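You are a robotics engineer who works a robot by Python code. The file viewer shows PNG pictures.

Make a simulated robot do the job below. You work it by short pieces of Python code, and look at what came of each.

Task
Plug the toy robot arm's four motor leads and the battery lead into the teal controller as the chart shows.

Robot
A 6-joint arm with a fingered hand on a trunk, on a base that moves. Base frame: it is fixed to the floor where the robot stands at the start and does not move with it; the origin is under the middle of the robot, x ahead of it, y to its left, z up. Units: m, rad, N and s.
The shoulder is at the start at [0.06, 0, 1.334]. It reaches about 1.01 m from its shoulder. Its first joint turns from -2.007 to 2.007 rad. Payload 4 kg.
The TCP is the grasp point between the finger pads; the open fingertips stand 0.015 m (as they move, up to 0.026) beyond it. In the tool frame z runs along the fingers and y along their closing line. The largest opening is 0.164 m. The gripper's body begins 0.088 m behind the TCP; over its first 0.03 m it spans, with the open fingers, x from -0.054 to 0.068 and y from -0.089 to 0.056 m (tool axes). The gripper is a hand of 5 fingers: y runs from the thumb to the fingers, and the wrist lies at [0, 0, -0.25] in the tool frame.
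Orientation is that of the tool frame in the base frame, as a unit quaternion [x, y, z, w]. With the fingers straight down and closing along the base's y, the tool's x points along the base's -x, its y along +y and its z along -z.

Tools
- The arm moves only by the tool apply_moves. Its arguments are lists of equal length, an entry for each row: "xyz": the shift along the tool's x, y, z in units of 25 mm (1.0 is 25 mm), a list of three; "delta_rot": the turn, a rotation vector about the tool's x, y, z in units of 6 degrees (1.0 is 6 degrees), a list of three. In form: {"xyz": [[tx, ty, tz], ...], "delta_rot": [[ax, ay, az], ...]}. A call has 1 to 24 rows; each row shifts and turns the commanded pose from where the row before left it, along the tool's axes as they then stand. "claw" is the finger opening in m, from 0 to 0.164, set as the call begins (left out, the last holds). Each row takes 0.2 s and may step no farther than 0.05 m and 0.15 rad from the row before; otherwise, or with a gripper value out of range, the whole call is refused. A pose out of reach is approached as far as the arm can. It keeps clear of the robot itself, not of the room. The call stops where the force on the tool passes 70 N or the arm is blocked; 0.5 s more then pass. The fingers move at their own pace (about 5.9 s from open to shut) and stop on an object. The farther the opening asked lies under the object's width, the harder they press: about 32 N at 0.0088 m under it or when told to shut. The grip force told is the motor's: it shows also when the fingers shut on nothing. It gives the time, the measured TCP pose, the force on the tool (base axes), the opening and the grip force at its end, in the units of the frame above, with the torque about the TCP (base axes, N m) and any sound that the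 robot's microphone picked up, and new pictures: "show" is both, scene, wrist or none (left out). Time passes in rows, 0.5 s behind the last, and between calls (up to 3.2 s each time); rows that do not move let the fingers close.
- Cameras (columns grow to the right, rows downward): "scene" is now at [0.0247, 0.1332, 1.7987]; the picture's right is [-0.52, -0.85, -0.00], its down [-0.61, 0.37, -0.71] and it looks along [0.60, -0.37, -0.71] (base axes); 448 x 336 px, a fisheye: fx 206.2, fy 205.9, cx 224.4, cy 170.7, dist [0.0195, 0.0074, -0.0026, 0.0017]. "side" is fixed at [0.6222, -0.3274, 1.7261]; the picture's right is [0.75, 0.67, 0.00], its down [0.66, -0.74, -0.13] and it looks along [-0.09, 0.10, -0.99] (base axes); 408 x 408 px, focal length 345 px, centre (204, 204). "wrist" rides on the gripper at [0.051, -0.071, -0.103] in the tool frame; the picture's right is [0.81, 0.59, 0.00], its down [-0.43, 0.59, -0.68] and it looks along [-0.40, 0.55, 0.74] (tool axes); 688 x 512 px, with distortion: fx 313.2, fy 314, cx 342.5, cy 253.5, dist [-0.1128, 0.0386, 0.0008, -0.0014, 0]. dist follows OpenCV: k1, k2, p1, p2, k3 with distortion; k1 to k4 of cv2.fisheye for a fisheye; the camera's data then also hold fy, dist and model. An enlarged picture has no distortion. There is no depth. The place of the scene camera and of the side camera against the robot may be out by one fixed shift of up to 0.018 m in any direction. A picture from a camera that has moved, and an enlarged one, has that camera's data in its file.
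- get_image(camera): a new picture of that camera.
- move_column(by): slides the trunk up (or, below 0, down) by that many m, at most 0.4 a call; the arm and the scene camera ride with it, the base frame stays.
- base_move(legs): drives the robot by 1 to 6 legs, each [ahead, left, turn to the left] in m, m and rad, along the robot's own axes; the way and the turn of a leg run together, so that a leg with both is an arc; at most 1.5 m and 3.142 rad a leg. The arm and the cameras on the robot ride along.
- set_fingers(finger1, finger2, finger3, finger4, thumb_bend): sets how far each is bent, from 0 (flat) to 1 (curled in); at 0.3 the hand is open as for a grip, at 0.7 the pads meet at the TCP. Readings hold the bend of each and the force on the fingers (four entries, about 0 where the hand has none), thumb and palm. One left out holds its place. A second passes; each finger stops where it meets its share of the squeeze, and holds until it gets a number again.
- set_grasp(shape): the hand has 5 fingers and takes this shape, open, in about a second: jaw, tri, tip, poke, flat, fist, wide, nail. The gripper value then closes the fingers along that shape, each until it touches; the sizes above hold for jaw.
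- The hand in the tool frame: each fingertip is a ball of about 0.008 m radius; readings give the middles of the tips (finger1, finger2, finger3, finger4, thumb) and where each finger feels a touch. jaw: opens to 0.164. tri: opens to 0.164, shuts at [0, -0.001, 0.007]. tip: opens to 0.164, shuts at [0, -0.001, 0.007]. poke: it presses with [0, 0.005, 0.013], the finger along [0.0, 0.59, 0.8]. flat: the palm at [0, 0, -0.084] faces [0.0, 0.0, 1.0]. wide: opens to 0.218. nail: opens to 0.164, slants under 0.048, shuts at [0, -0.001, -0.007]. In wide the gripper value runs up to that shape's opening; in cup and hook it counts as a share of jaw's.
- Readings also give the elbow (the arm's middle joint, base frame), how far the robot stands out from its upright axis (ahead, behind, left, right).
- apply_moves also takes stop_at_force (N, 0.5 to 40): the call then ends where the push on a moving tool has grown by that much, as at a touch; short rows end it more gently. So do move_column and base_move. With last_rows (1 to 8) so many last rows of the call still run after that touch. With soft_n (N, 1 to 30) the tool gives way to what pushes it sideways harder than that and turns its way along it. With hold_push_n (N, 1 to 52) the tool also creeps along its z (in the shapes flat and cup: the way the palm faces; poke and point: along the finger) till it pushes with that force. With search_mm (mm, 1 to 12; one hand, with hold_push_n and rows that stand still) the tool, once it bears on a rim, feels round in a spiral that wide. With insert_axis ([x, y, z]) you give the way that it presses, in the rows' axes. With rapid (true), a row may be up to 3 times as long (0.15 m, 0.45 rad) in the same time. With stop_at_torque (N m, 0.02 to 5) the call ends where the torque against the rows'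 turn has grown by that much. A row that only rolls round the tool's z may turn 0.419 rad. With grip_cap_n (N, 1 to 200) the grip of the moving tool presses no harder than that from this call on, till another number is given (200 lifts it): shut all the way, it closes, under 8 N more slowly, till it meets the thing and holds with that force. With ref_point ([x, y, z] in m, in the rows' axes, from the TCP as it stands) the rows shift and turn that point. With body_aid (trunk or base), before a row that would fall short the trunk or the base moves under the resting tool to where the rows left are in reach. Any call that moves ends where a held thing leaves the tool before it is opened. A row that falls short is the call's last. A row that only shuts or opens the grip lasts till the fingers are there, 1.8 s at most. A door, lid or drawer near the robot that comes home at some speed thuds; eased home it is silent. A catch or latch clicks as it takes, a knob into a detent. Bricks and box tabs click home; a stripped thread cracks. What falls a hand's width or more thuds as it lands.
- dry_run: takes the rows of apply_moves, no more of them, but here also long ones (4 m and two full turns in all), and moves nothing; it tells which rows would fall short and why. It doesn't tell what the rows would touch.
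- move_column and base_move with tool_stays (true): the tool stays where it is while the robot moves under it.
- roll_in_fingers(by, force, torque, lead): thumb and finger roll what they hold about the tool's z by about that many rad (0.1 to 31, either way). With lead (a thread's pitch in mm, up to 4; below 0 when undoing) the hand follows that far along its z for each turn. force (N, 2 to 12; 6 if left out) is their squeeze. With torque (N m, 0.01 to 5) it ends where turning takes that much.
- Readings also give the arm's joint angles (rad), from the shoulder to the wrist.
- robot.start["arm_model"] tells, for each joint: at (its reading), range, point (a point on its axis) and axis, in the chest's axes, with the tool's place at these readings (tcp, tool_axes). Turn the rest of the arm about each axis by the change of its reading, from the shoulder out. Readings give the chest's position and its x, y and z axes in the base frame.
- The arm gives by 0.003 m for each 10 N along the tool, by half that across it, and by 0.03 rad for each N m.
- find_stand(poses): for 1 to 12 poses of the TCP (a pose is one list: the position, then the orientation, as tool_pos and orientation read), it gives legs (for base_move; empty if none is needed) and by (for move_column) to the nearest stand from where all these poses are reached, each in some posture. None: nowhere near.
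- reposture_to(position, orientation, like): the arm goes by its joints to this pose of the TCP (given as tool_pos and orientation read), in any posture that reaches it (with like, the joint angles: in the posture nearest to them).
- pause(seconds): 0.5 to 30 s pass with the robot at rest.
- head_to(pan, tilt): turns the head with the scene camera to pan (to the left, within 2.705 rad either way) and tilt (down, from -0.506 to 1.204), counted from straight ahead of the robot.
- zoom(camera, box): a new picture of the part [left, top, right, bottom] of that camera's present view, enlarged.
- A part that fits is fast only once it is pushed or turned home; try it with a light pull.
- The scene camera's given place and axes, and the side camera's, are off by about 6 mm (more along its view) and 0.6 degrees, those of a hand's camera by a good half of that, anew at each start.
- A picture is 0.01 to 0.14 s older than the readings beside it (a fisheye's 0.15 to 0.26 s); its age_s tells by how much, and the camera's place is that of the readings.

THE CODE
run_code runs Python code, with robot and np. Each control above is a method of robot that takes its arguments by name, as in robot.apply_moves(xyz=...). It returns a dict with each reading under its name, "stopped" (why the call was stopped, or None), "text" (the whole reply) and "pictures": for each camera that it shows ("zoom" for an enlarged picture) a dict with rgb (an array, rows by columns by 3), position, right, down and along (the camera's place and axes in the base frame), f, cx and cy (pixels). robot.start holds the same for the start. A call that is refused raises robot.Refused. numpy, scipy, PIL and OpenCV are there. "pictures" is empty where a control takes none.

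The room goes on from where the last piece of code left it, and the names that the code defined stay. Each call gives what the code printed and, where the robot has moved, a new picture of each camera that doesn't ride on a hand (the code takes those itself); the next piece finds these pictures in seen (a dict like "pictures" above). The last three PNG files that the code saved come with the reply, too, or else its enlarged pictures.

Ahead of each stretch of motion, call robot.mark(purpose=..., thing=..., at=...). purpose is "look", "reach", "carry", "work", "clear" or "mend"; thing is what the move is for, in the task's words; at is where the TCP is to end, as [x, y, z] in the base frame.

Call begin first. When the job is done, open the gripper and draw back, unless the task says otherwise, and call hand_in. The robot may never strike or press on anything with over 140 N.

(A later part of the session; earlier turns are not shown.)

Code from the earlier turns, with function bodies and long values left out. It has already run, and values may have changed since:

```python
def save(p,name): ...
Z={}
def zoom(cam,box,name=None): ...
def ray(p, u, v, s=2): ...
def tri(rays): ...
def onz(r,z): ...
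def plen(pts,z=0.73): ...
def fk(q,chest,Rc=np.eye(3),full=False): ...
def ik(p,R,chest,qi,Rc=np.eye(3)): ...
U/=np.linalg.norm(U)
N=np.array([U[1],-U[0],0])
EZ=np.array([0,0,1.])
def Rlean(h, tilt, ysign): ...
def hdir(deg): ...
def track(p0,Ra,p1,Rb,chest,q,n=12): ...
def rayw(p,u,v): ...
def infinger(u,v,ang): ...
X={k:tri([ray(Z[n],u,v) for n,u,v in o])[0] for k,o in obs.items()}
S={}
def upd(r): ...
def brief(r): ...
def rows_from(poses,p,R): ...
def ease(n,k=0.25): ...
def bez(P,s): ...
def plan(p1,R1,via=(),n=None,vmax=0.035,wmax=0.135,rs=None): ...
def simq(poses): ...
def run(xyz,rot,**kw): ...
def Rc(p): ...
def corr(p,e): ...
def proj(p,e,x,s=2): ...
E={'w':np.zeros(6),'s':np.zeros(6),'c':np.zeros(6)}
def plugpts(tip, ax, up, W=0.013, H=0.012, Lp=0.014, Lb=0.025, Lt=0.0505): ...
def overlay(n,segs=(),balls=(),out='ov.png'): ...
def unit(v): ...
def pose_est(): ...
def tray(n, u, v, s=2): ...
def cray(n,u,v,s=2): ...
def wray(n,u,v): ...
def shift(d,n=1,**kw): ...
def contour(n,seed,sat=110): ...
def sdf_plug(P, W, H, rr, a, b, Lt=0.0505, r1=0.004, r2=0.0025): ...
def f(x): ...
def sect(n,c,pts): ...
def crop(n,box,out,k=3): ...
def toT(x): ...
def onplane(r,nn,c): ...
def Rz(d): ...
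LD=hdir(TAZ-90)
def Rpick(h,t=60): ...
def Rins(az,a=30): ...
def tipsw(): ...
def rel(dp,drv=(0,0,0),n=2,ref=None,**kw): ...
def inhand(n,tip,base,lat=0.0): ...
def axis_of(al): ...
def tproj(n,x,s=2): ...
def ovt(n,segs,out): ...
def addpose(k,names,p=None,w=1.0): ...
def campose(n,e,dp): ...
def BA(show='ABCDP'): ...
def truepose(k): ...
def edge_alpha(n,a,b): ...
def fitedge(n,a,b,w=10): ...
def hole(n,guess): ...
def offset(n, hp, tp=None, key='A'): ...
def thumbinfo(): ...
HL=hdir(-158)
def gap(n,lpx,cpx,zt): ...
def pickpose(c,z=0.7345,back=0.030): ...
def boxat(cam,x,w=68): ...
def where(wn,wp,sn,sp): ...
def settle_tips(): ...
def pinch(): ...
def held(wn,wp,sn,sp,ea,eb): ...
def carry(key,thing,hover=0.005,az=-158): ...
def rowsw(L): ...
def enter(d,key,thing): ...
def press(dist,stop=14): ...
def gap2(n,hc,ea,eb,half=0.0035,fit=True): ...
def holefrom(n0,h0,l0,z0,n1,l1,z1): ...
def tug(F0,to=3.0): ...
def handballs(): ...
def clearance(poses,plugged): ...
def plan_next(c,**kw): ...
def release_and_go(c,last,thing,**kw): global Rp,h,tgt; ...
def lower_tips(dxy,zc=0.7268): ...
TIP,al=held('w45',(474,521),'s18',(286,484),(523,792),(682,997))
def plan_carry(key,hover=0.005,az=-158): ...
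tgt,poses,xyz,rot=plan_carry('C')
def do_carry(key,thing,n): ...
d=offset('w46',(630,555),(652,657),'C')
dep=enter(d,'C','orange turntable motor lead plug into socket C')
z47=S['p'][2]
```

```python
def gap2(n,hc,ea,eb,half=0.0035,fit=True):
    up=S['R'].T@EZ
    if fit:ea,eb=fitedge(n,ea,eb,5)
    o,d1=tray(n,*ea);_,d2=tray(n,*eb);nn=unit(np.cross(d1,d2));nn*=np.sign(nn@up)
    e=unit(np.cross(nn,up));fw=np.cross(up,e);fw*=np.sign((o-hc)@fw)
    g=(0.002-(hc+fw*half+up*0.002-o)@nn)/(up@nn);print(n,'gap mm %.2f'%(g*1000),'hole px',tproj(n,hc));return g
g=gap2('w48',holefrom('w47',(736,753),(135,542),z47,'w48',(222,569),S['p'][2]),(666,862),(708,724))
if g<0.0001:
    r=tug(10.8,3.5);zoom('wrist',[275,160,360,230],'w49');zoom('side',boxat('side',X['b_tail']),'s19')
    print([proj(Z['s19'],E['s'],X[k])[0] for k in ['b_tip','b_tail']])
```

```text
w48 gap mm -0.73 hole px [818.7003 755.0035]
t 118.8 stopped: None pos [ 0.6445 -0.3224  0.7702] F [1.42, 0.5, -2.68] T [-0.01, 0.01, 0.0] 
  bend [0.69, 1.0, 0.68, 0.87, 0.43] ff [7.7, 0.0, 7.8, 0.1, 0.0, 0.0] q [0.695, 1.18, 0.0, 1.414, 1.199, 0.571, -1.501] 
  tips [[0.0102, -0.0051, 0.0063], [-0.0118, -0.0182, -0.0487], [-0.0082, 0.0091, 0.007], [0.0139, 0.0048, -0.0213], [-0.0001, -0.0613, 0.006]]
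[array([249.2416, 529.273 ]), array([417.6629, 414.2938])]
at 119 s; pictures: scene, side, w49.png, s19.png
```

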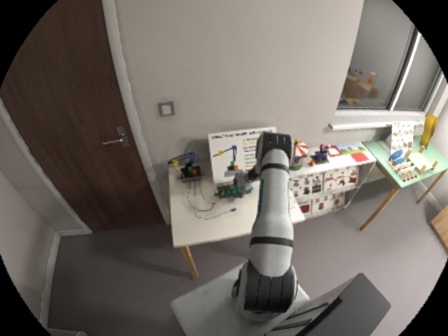

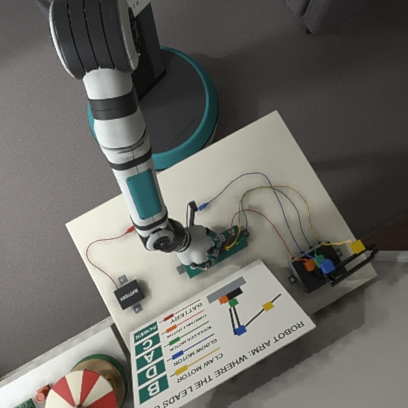

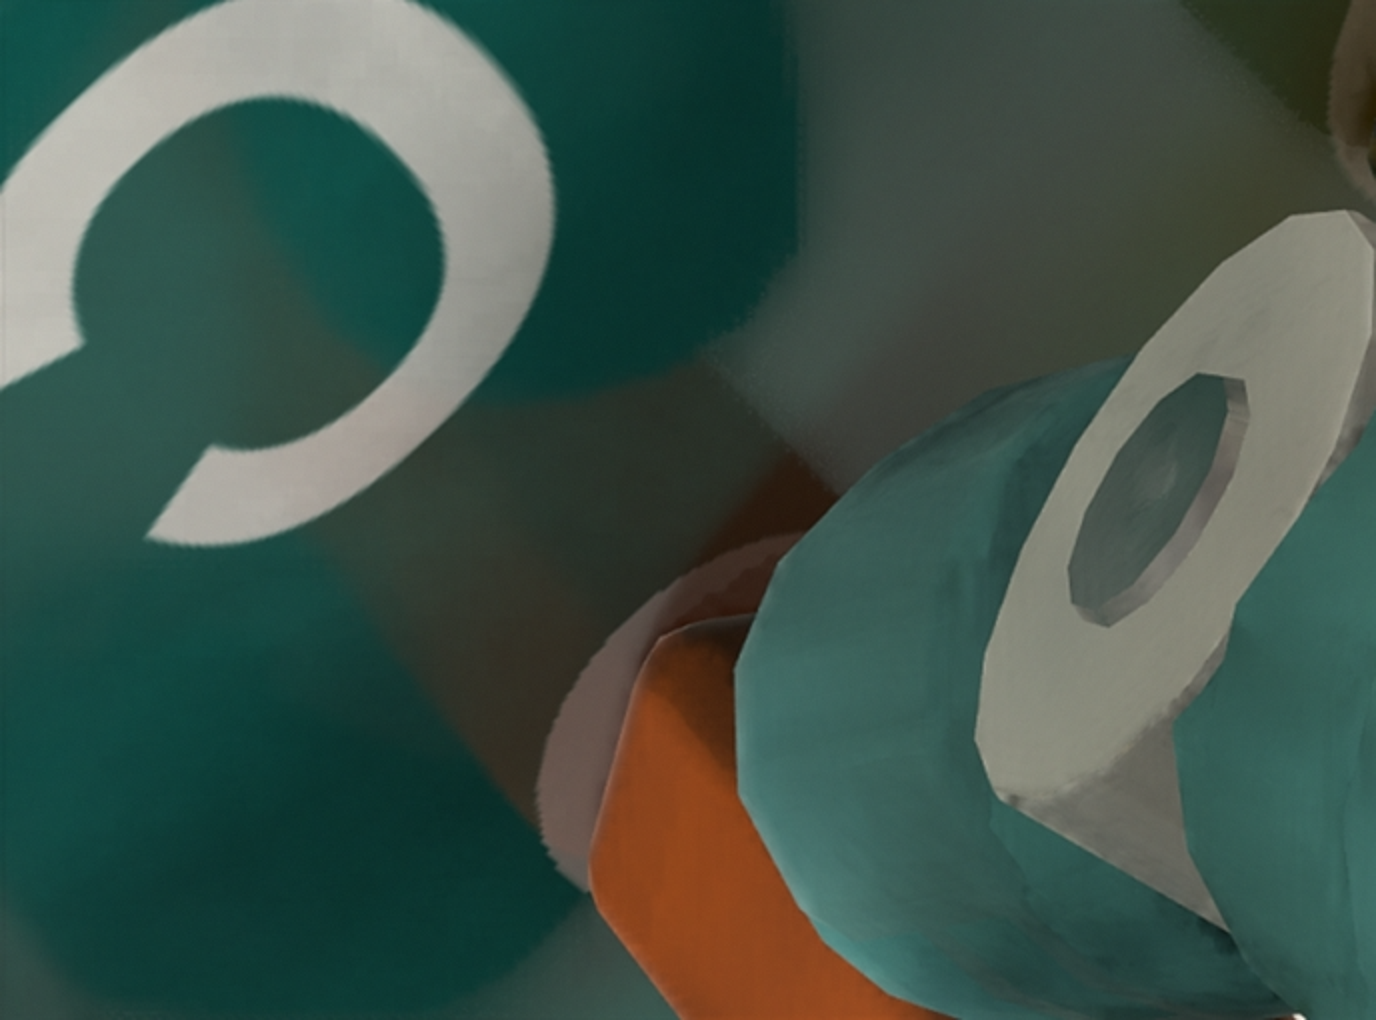

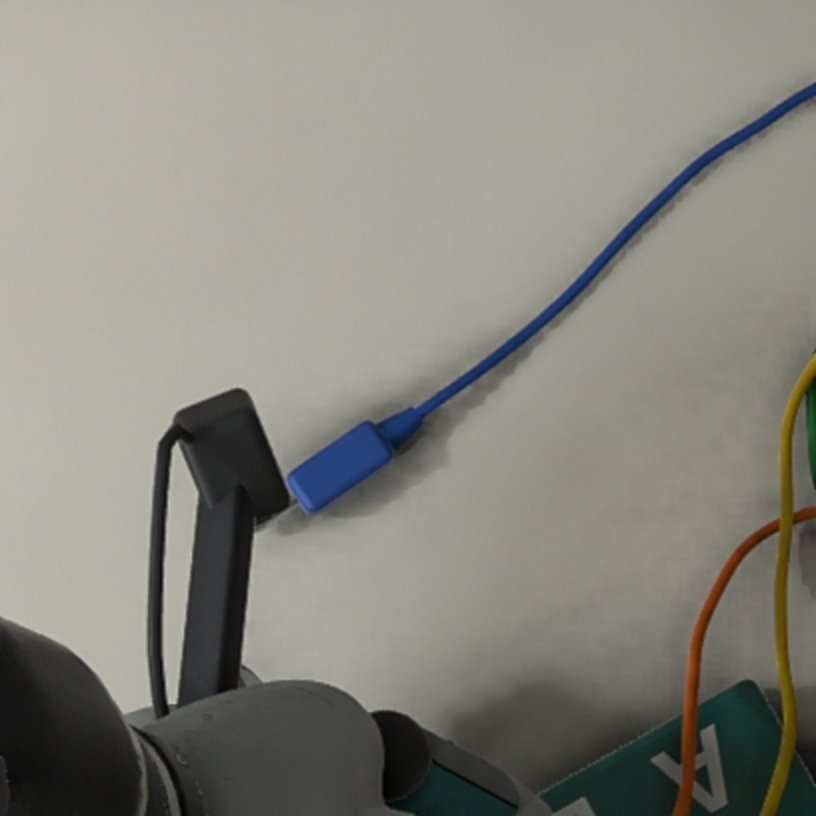

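```python
gap2('w49',holefrom('w47',(736,753),(135,542),z47,'w49',(146,538),S['p'][2]),(598,820),(635,688))
h,Rp,tgt,poses,xyz,rot=plan_next('b');clearance(poses,'AB')
release_and_go('b','orange turntable motor lead plug','blue elbow motor lead plug',back=0.030)
zoom('wrist',[260,130,400,250],'w50');zoom('side',boxat('side',tgt),'s20');save(S['w'],'w.png')
```

```text
w49 gap mm -0.74 hole px [746.0819 726.3278]
24 4.952841239271297e-16 [ 0.53 -0.24  0.74  0.07  1.35  1.46 -1.21  1.09  0.25  0.  ]
clear mm: table/controller/plugs/chart/battery
 [[  9  12  16  22  29  38  47  55  63  70  77  77  75  71  67  61  53  45  35  26  18  12   8   6]
 [  7  10  14  19  26  34  39  45  49  54  58  62  66  68  68  64  61  57  52  49  47  46  45  45]
 [ 10  13  18  24  31  40  48  54  57  59  59  60  62  65  69  70  72  76  80  81  81  81  81  81]
 [ 78  82  87  94 103 114 124 134 143 152 160 167 172 177 179 180 180 176 172 168 165 162 160 159]
 [155 155 155 155 156 167 174 183 192 197 203 211 219 227 234 240 245 249 251 251 250 249 248 248]]
t 119.6 stopped: None pos [ 0.6416 -0.3225  0.772 ] F [0.27, 0.09, -1.09] T [0.01, 0.02, -0.03] 
  bend [0.64, 1.0, 0.64, 0.87, 0.43] ff [0.0, 0.0, 0.0, 0.0, 0.0, 0.0] q [0.695, 1.178, 0.0, 1.414, 1.199, 0.571, -1.501] 
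  tips [[0.019, -0.0065, 0.0061], [-0.0118, -0.0182, -0.0487], [-0.0122, 0.0156, 0.0065], [0.0139, 0.0048, -0.0213], [-0.0001, -0.0613, 0.006]]
24 7.214063778006733e-16 [ 0.53 -0.24  0.74  0.07  1.35  1.45 -1.21  1.09  0.25  0.  ]
t 125.4 stopped: None pos [ 0.5355 -0.2373  0.7396] F [-1.6, 0.0, -0.2] T [-0.01, -0.02, 0.0] 
  bend [0.64, 1.0, 0.64, 0.87, 0.43] ff [0.0, 0.1, 0.1, 0.0, 0.0, 0.0] q [0.065, 1.346, 0.0, 1.454, -1.206, 1.096, 0.251] 
  tips [[0.0186, -0.0062, 0.0064], [-0.0118, -0.0182, -0.0487], [-0.0122, 0.0156, 0.0065], [0.0139, 0.0048, -0.0213], [-0.0001, -0.0613, 0.006]]
[ 0.5346 -0.238   0.7416] (array([ 0.5355, -0.2373,  0.7396]), array([ 0.5353, -0.2382,  0.7426]), array([ 0.5354, -0.2388,  0.7404]))
at 125 s; pictures: scene, side, w50.png, s20.png, w.png
```

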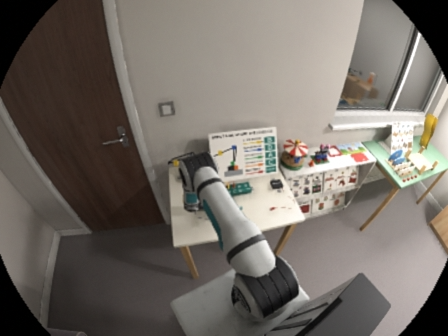

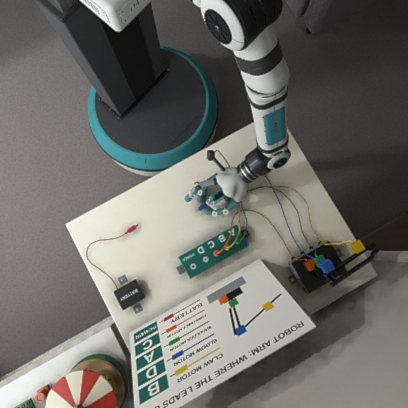

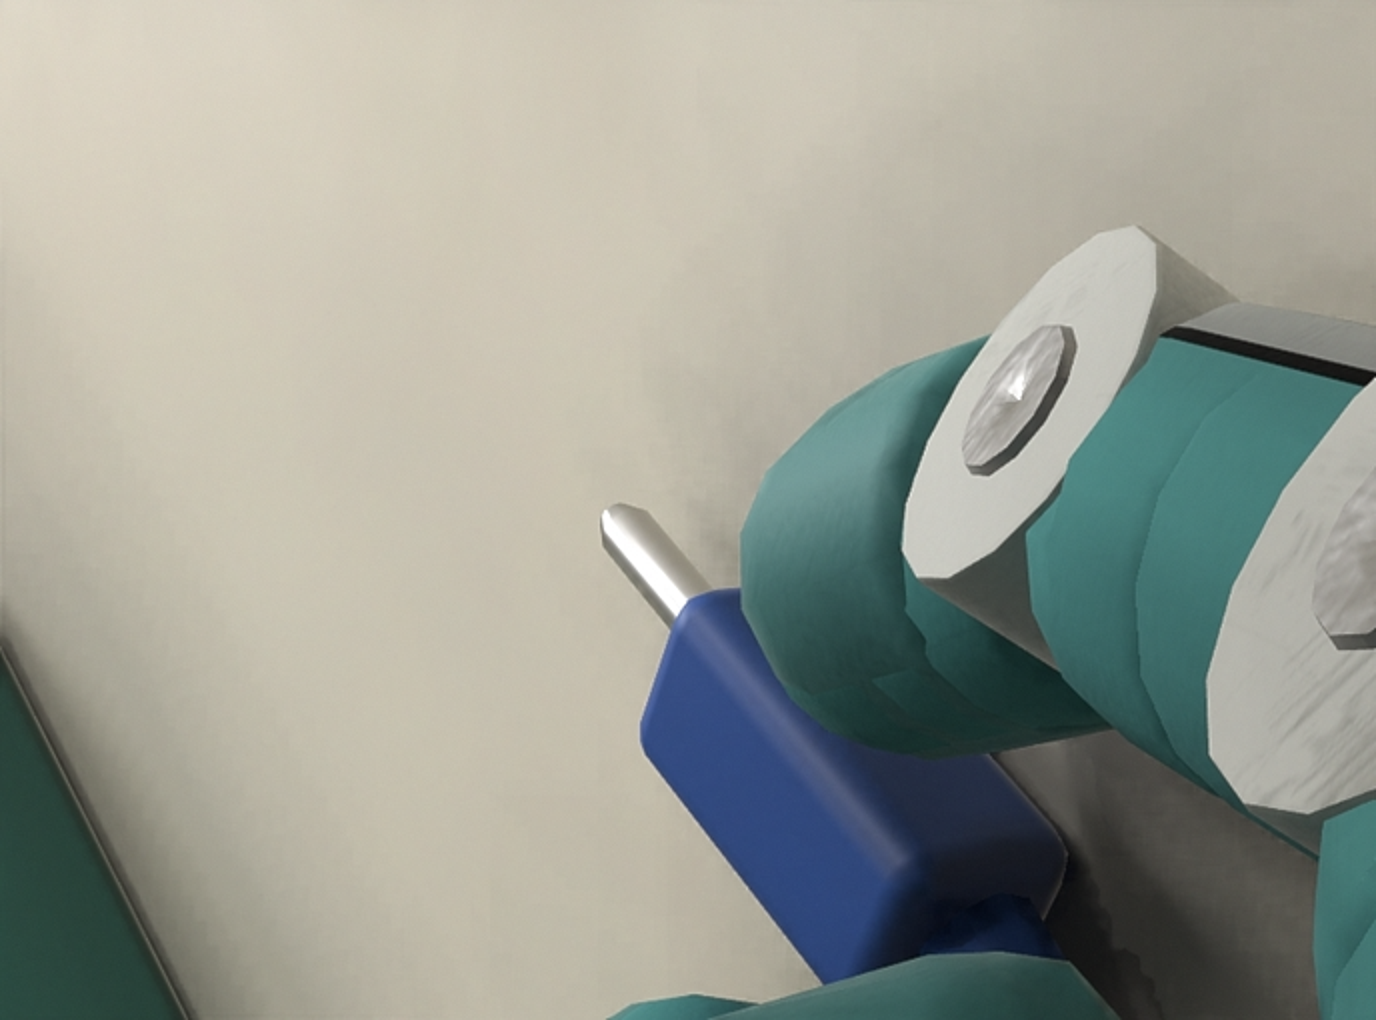

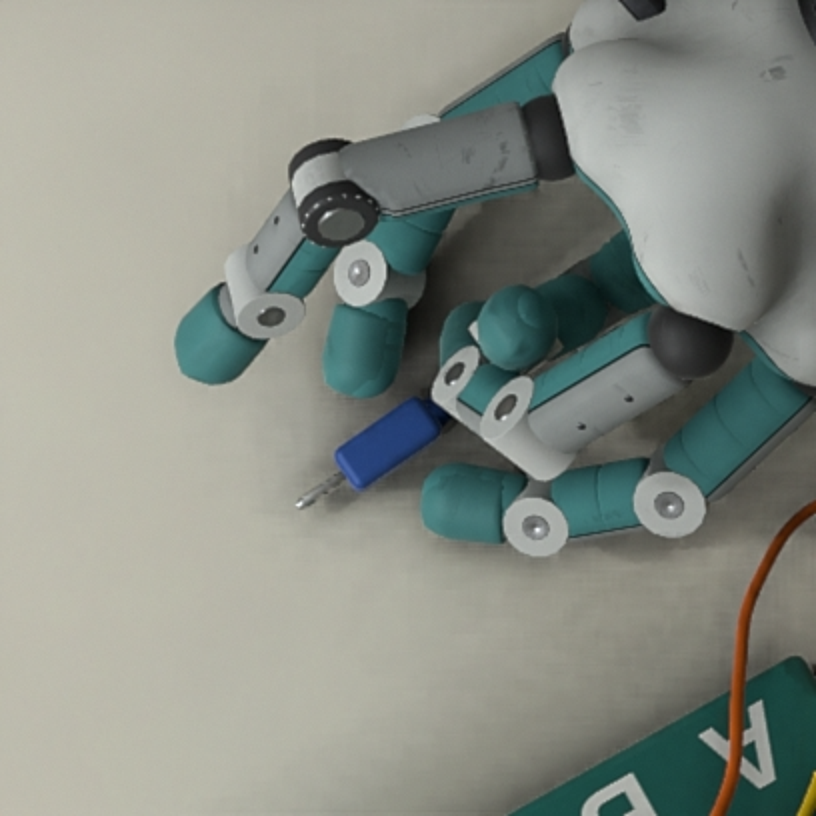

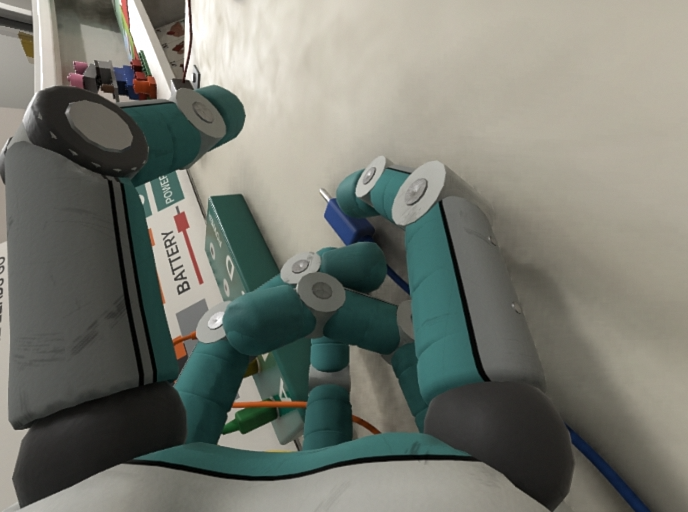

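```python
dl=where('w50',(610,509),'s20',(297,507))
r=upd(robot.set_fingers(finger1=0.66,finger3=0.66));pose_est()
r=lower_tips(dl*0.6,0.7265);zoom('wrist',[260,130,400,250],'w51')
if min(r['finger forces'][0],r['finger forces'][2])>0.7:
    r=pinch();zoom('wrist',[260,130,400,250],'w52');zoom('side',boxat('side',tgt),'s21')
```

```text
[ 0.5267 -0.2711  0.7255] [np.float64(0.0), np.float64(0.0)] lat 0.6 along -30.3 up -8.3
t 129.0 stopped: stopped in row 9: the force on the tool changed by as much as was asked; the commanded pose now lies on the row's line, as far along as the tool got pos [ 0.5361 -0.2373  0.7358] F [-1.0, 0.7, 6.3] T [-0.05, 0.1, -0.05] 
  bend [0.66, 1.0, 0.66, 0.87, 0.43] ff [3.9, 0.1, 2.7, 0.0, 0.1, 0.0] q [0.063, 1.361, 0.0, 1.438, -1.203, 1.1, 0.253] 
  tips [[0.0146, -0.0042, 0.007], [-0.0118, -0.0182, -0.0487], [-0.0084, 0.0134, 0.0061], [0.0139, 0.0048, -0.0213], [-0.0001, -0.0613, 0.006]]
[[0.0144, 0.0011, 0.0162], None, [-0.0038, 0.0162, 0.0167], None, None]
pinch z 0.729623790550669
   along 0.7 lat 14.3 up -1.0
   along 33.5 lat 1.2 up 51.4
   along 1.7 lat -14.7 up -1.1
   along 28.3 lat 8.4 up 8.3
   along -27.6 lat 36.0 up 45.9
t 129.8 stopped: None pos [ 0.5341 -0.2378  0.7353] F [0.06, 0.69, 3.5] T [0.01, 0.06, 0.02] 
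  bend [0.67, 1.0, 0.67, 0.87, 0.43] ff [4.4, 0.0, 4.5, 0.0, 0.1, 0.0] q [0.063, 1.363, 0.0, 1.436, -1.203, 1.096, 0.251] 
  tips [[0.0109, -0.0039, 0.0081], [-0.0118, -0.0182, -0.0487], [-0.0103, 0.0103, 0.0082], [0.0139, 0.0048, -0.0213], [-0.0001, -0.0613, 0.006]]
t 130.7 stopped: None pos [ 0.5341 -0.238   0.7348] F [0.06, 0.79, 1.13] T [0.06, 0.01, 0.01] 
  bend [0.68, 1.0, 0.69, 0.87, 0.43] ff [8.5, 0.0, 8.5, 0.1, 0.0, 0.1] q [0.063, 1.363, 0.0, 1.436, -1.203, 1.096, 0.251] 
  tips [[0.0103, -0.0056, 0.0079], [-0.0118, -0.0182, -0.0487], [-0.0084, 0.0077, 0.007], [0.0139, 0.0048, -0.0213], [-0.0001, -0.0613, 0.006]]
[[0.0057, -0.0028, 0.0066], None, [-0.0039, 0.0046, 0.0067], None, None]
   along -2.1 lat 11.6 up 1.6
   along 33.1 lat 1.2 up 51.6
   along -1.5 lat -11.3 up 2.3
   along 28.2 lat 8.4 up 8.4
   along -28.0 lat 36.0 up 45.7
at 131 s; pictures: scene, side, w51.png, w52.png, s21.png
```

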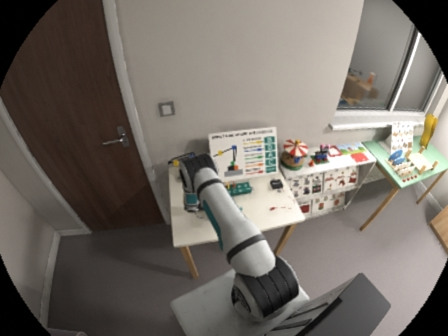

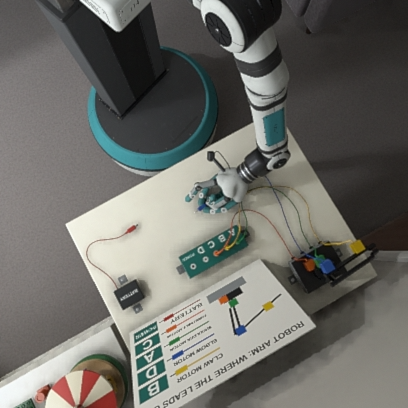

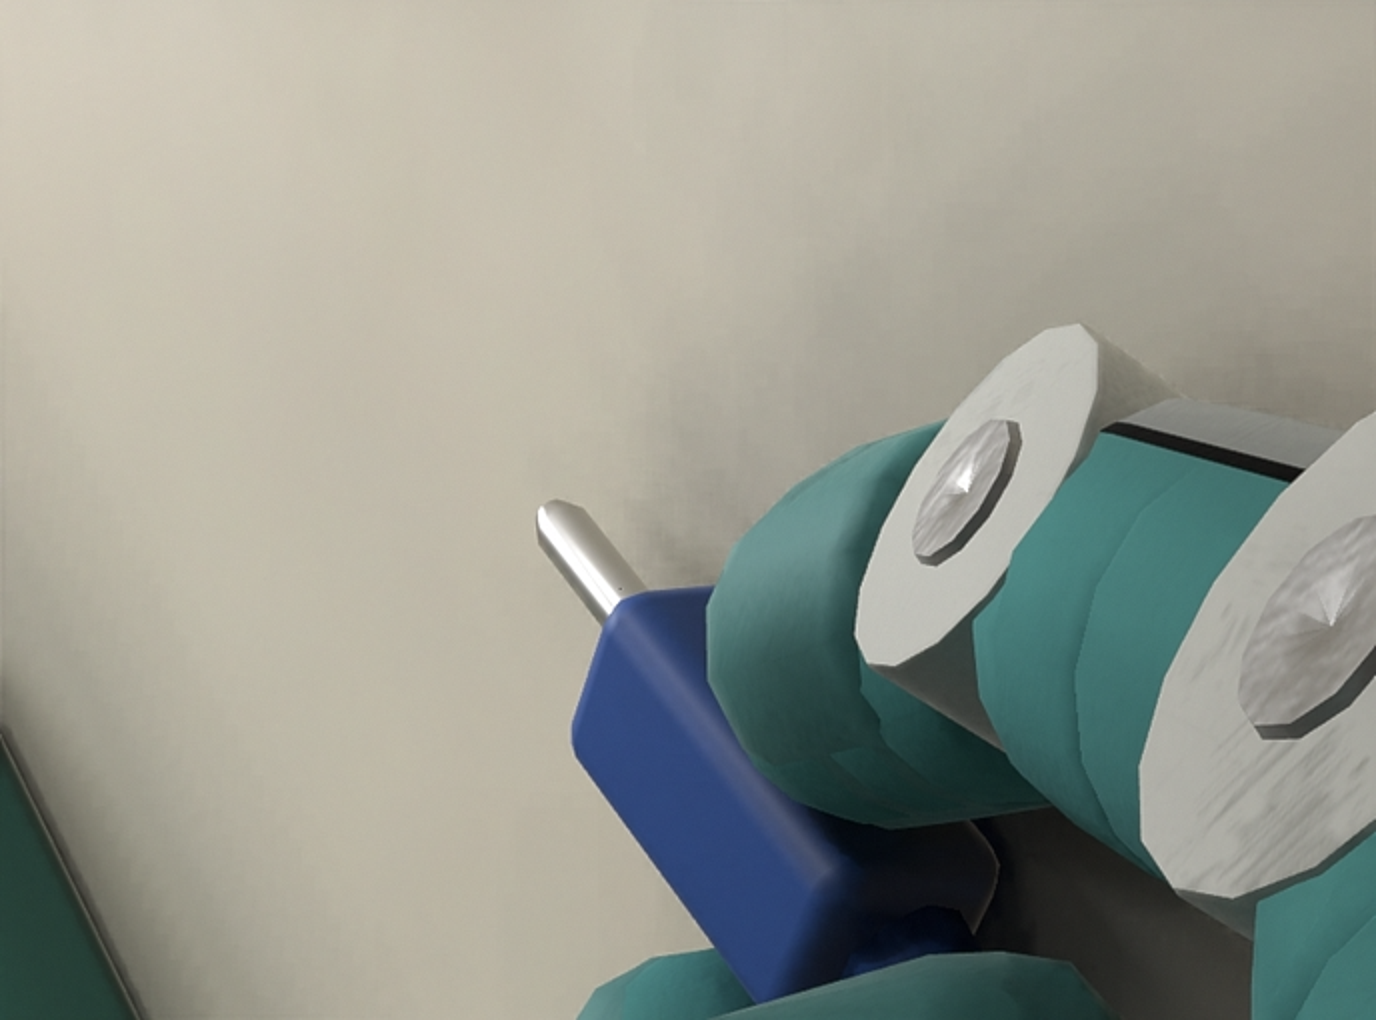

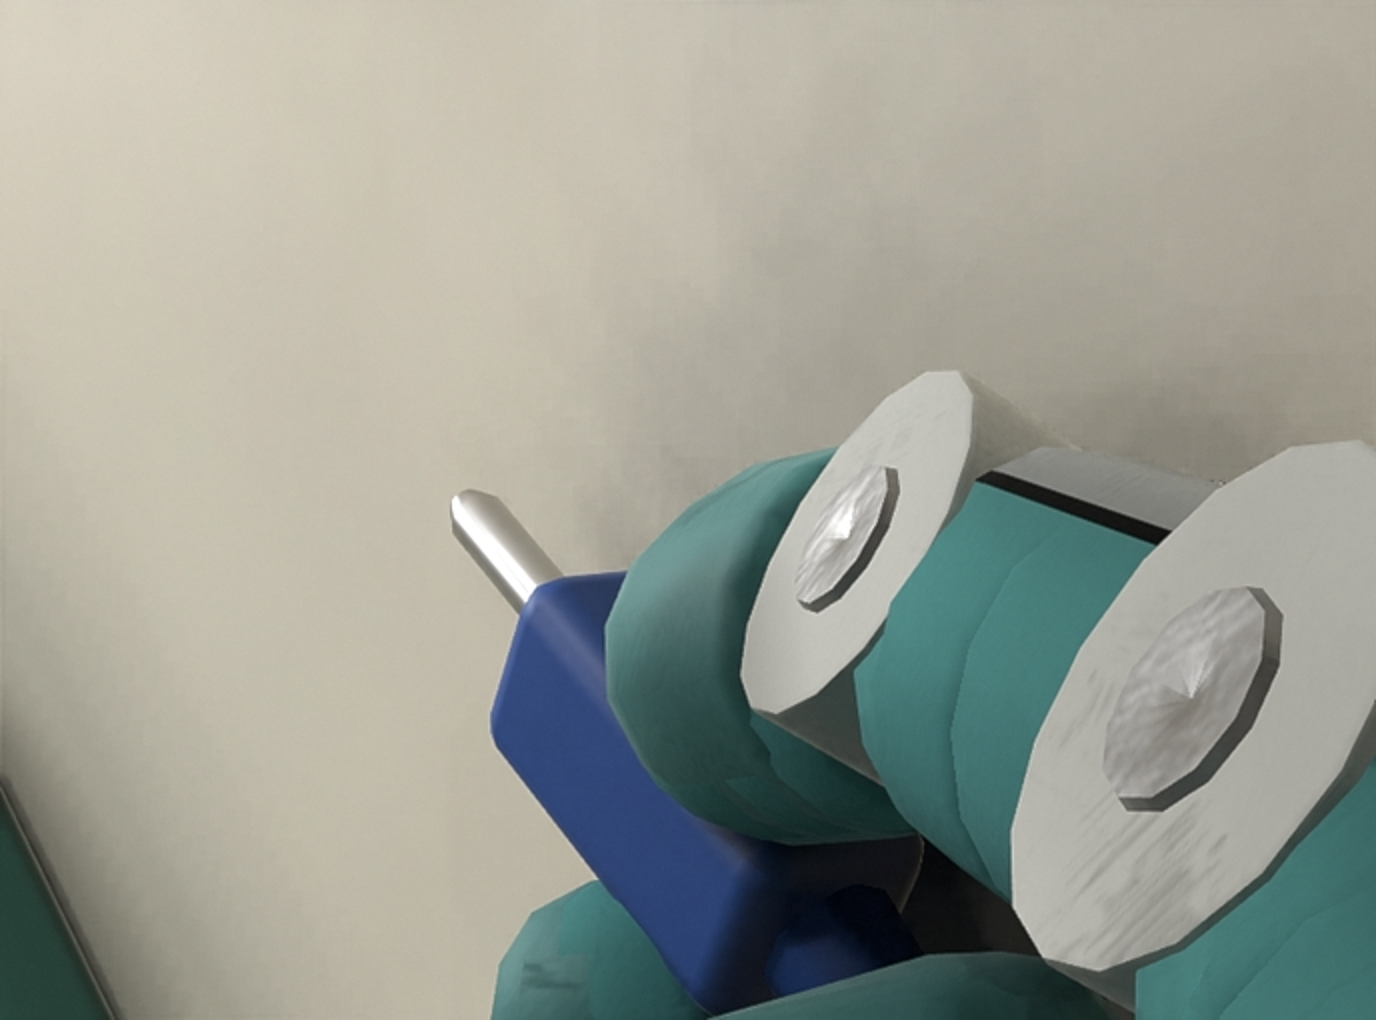

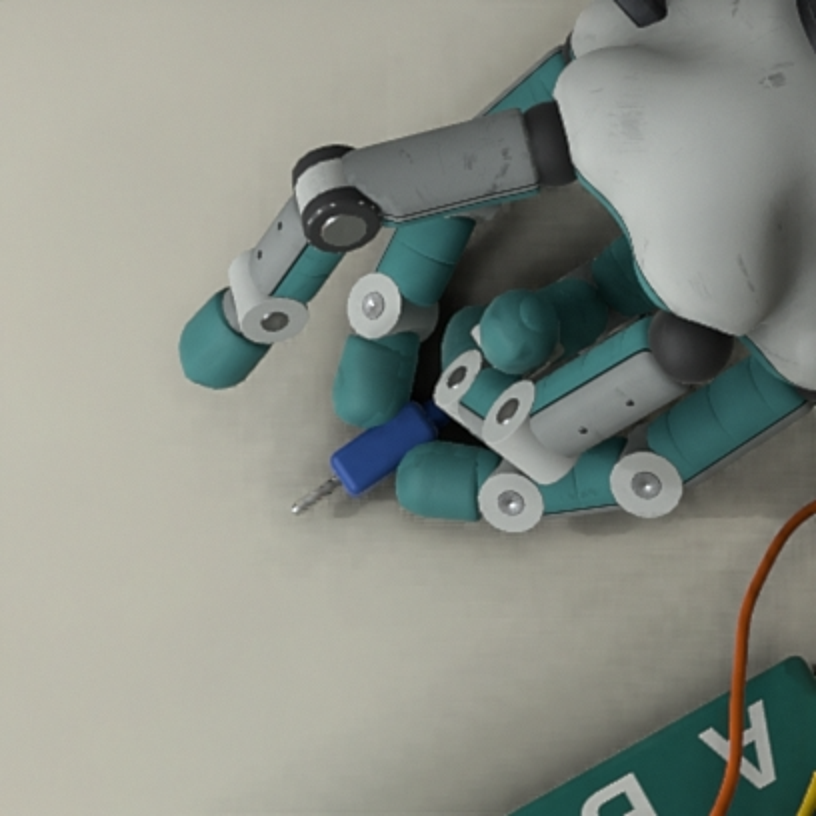

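```python
TIP,al=held('w52',(459,496),'s21',(292,513),(507,762),(668,972));print(TIP)
tgt,poses,xyz,rot=plan_carry('D');clearance(poses,'ABC')
if abs(TIP@LD)<0.002 and abs(al-34)<4:do_carry('D','blue elbow motor lead plug to socket D','w53')
```

```text
tip [-0.0085 -0.0112  0.0346] [np.float64(0.5), np.float64(0.5)] lat -0.00030842095801910795 alpha 35.47494003629865
[-0.0085 -0.0115  0.0351]
23 6.828889821850031e-16 1.0944888781962838
[[-0.086 -0.075 -0.064 -0.053 -0.042 -0.032 -0.023 -0.014 -0.007 -0.003 -0.001 -0.    -0.    -0.   ]
 [-0.013 -0.017 -0.02  -0.021 -0.021 -0.019 -0.015 -0.01  -0.005 -0.002 -0.001 -0.    -0.    -0.   ]
 [ 0.787  0.786  0.785  0.784  0.781  0.778  0.775  0.771  0.768  0.764  0.761  0.758  0.756  0.755]]
clear mm: table/controller/plugs/chart/battery
 [[  3  10  19  30  41  51  60  66  71  75  77  78  74  68  62  56  49  42  37  34  31  29  28]
 [ 45  45  46  48  53  55  58  61  60  58  56  55  51  49  47  42  32  22  16  12  10   9   8]
 [ 81  81  80  77  72  65  61  57  51  45  43  43  42  40  35  28  21  16  12  10   9   9   8]
 [157 160 164 168 172 173 172 168 163 157 150 142 135 127 119 112 105  99  94  91  89  88  87]
 [248 248 248 246 240 231 221 211 200 190 181 173 168 165 164 161 155 150 145 143 142 140 140]]
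t 136.3 stopped: None pos [ 0.6348 -0.3528  0.7917] F [0.5, -0.5, 0.4] T [-0.01, 0.0, 0.03] 
  bend [0.68, 1.0, 0.69, 0.87, 0.43] ff [8.5, 0.1, 8.4, 0.0, 0.0, 0.0] q [0.749, 1.161, 0.0, 1.382, 1.11, 0.627, -1.445] 
  tips [[0.0103, -0.0056, 0.0079], [-0.0118, -0.0182, -0.0487], [-0.0073, 0.0066, 0.008], [0.0139, 0.0048, -0.0213], [-0.0001, -0.0613, 0.006]]
tip-socket [1.0118 0.5983 4.2198]
thumb n -57.6 z-table 37.3
[620.476  621.6856] [532.5136 559.3294]
at 136 s; pictures: scene, side, w53.png, c5.png, w.png
```

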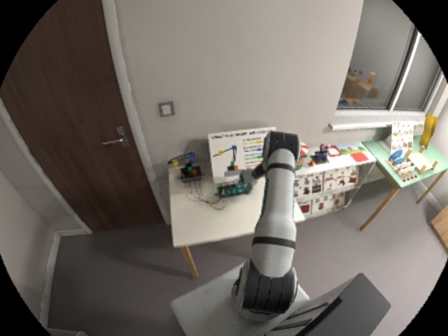

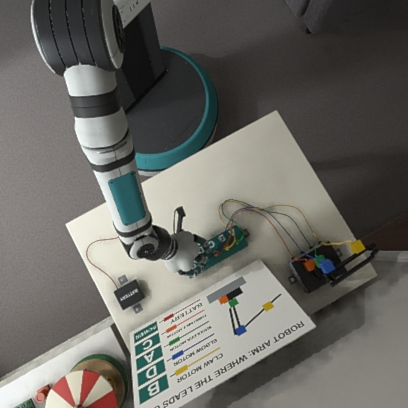

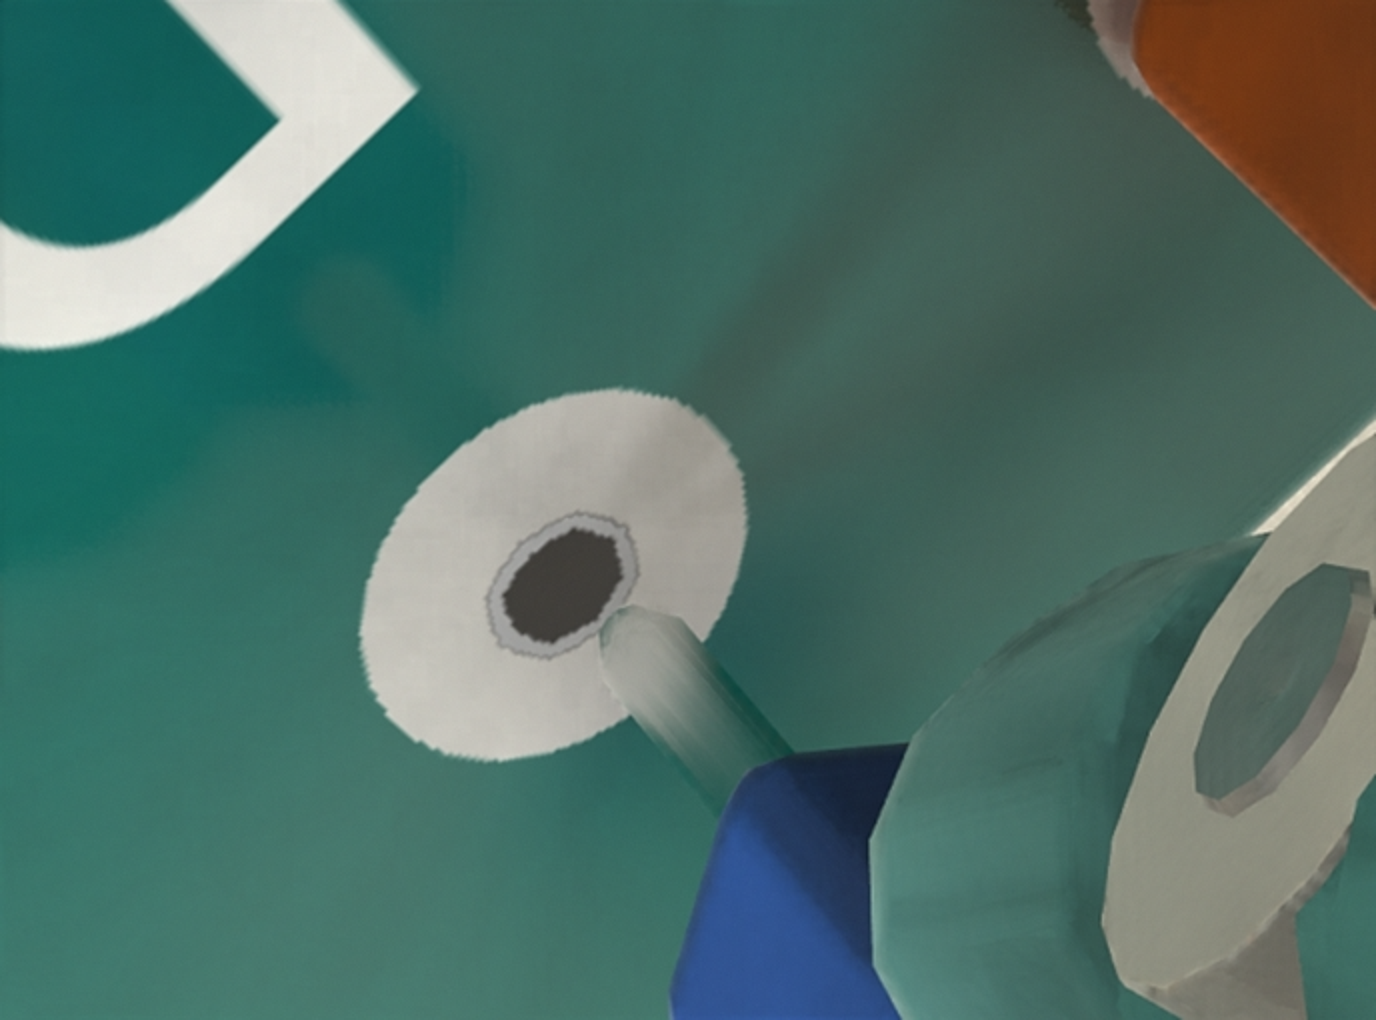

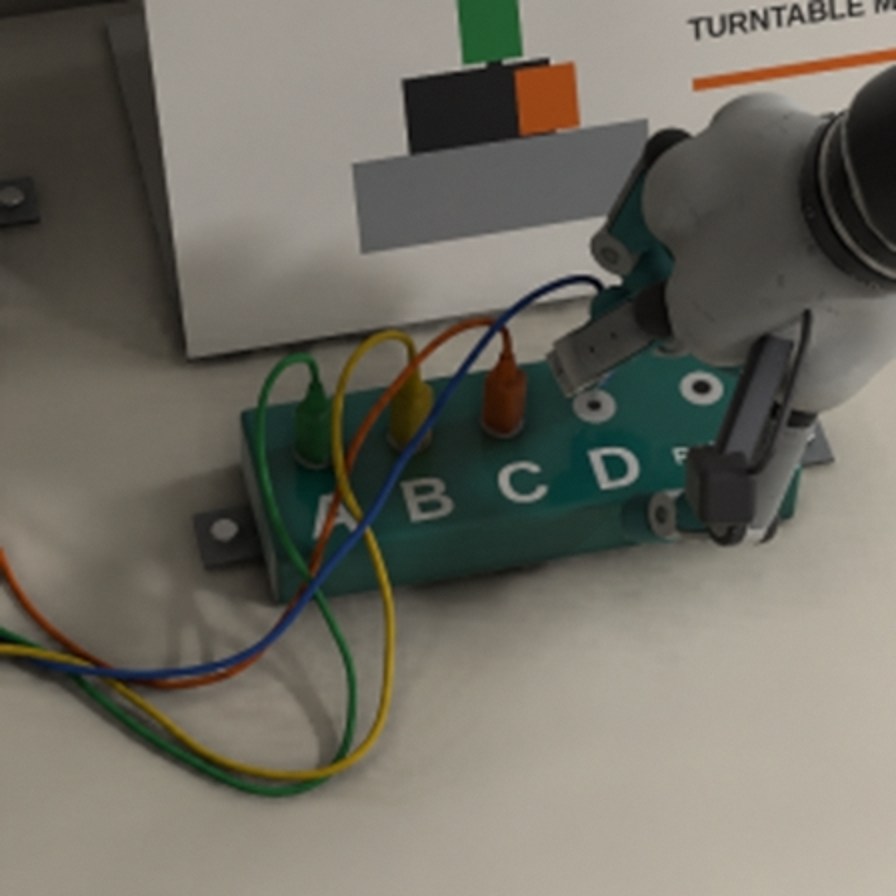

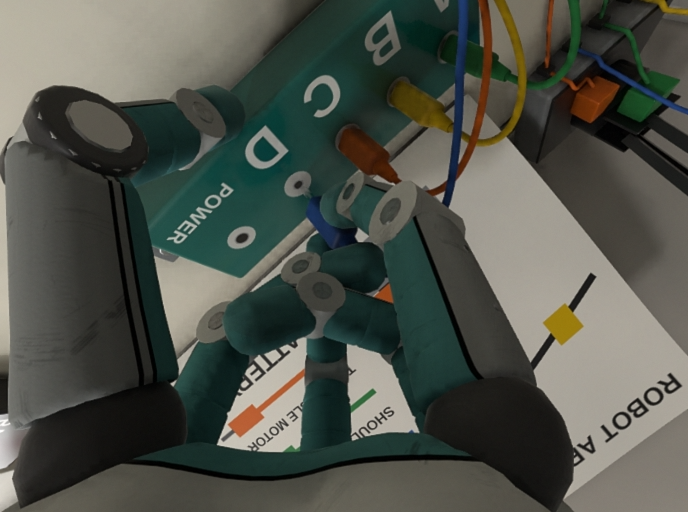

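```python
d=offset('w53',(562,585),(620,615),'D')
dep=enter(d,'D','blue elbow motor lead plug into socket D');zoom('wrist',[265,145,350,215],'w54');z54=S['p'][2]
if dep>0.0028:
    r=press(0.0218-dep);zoom('wrist',[275,160,360,230],'w55')
```

```text
tip-socket (by z) [-0.6535  1.2225  3.8439] (by depth) [0.2752 0.8311 2.8878] (pose only) [1.193  0.673  3.8439]
t 138.8 stopped: stopped in row 9: the force on the tool changed by as much as was asked; the commanded pose now lies on the row's line, as far along as the tool got pos [ 0.6337 -0.354   0.7834] F [0.3, -0.4, 1.0] T [-0.01, -0.02, 0.04] 
  bend [0.68, 1.0, 0.69, 0.87, 0.43] ff [8.8, 0.0, 8.8, 0.1, 0.0, 0.1] q [0.75, 1.182, 0.0, 1.367, 1.117, 0.625, -1.454] 
  tips [[0.0119, -0.0055, 0.0072], [-0.0118, -0.0182, -0.0487], [-0.0085, 0.0088, 0.007], [0.0139, 0.0048, -0.0213], [-0.0001, -0.0613, 0.006]]
depth 4.2895946376868554
t 142.1 stopped: None pos [ 0.6326 -0.3544  0.7655] F [0.21, -1.42, 2.0] T [0.02, -0.07, -0.03] 
  bend [0.68, 1.0, 0.69, 0.87, 0.43] ff [9.2, 0.0, 9.9, 0.1, 0.1, 0.1] q [0.752, 1.22, 0.0, 1.34, 1.133, 0.62, -1.477] 
  tips [[0.0108, -0.0052, 0.0071], [-0.0118, -0.0182, -0.0487], [-0.0093, 0.0071, 0.0072], [0.0139, 0.0048, -0.0213], [-0.0001, -0.0613, 0.006]]
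z 0.7660726605874405 None
thumb n -59.1 z-table 12.2
at 142 s; pictures: scene, side, w54.png, w55.png
```

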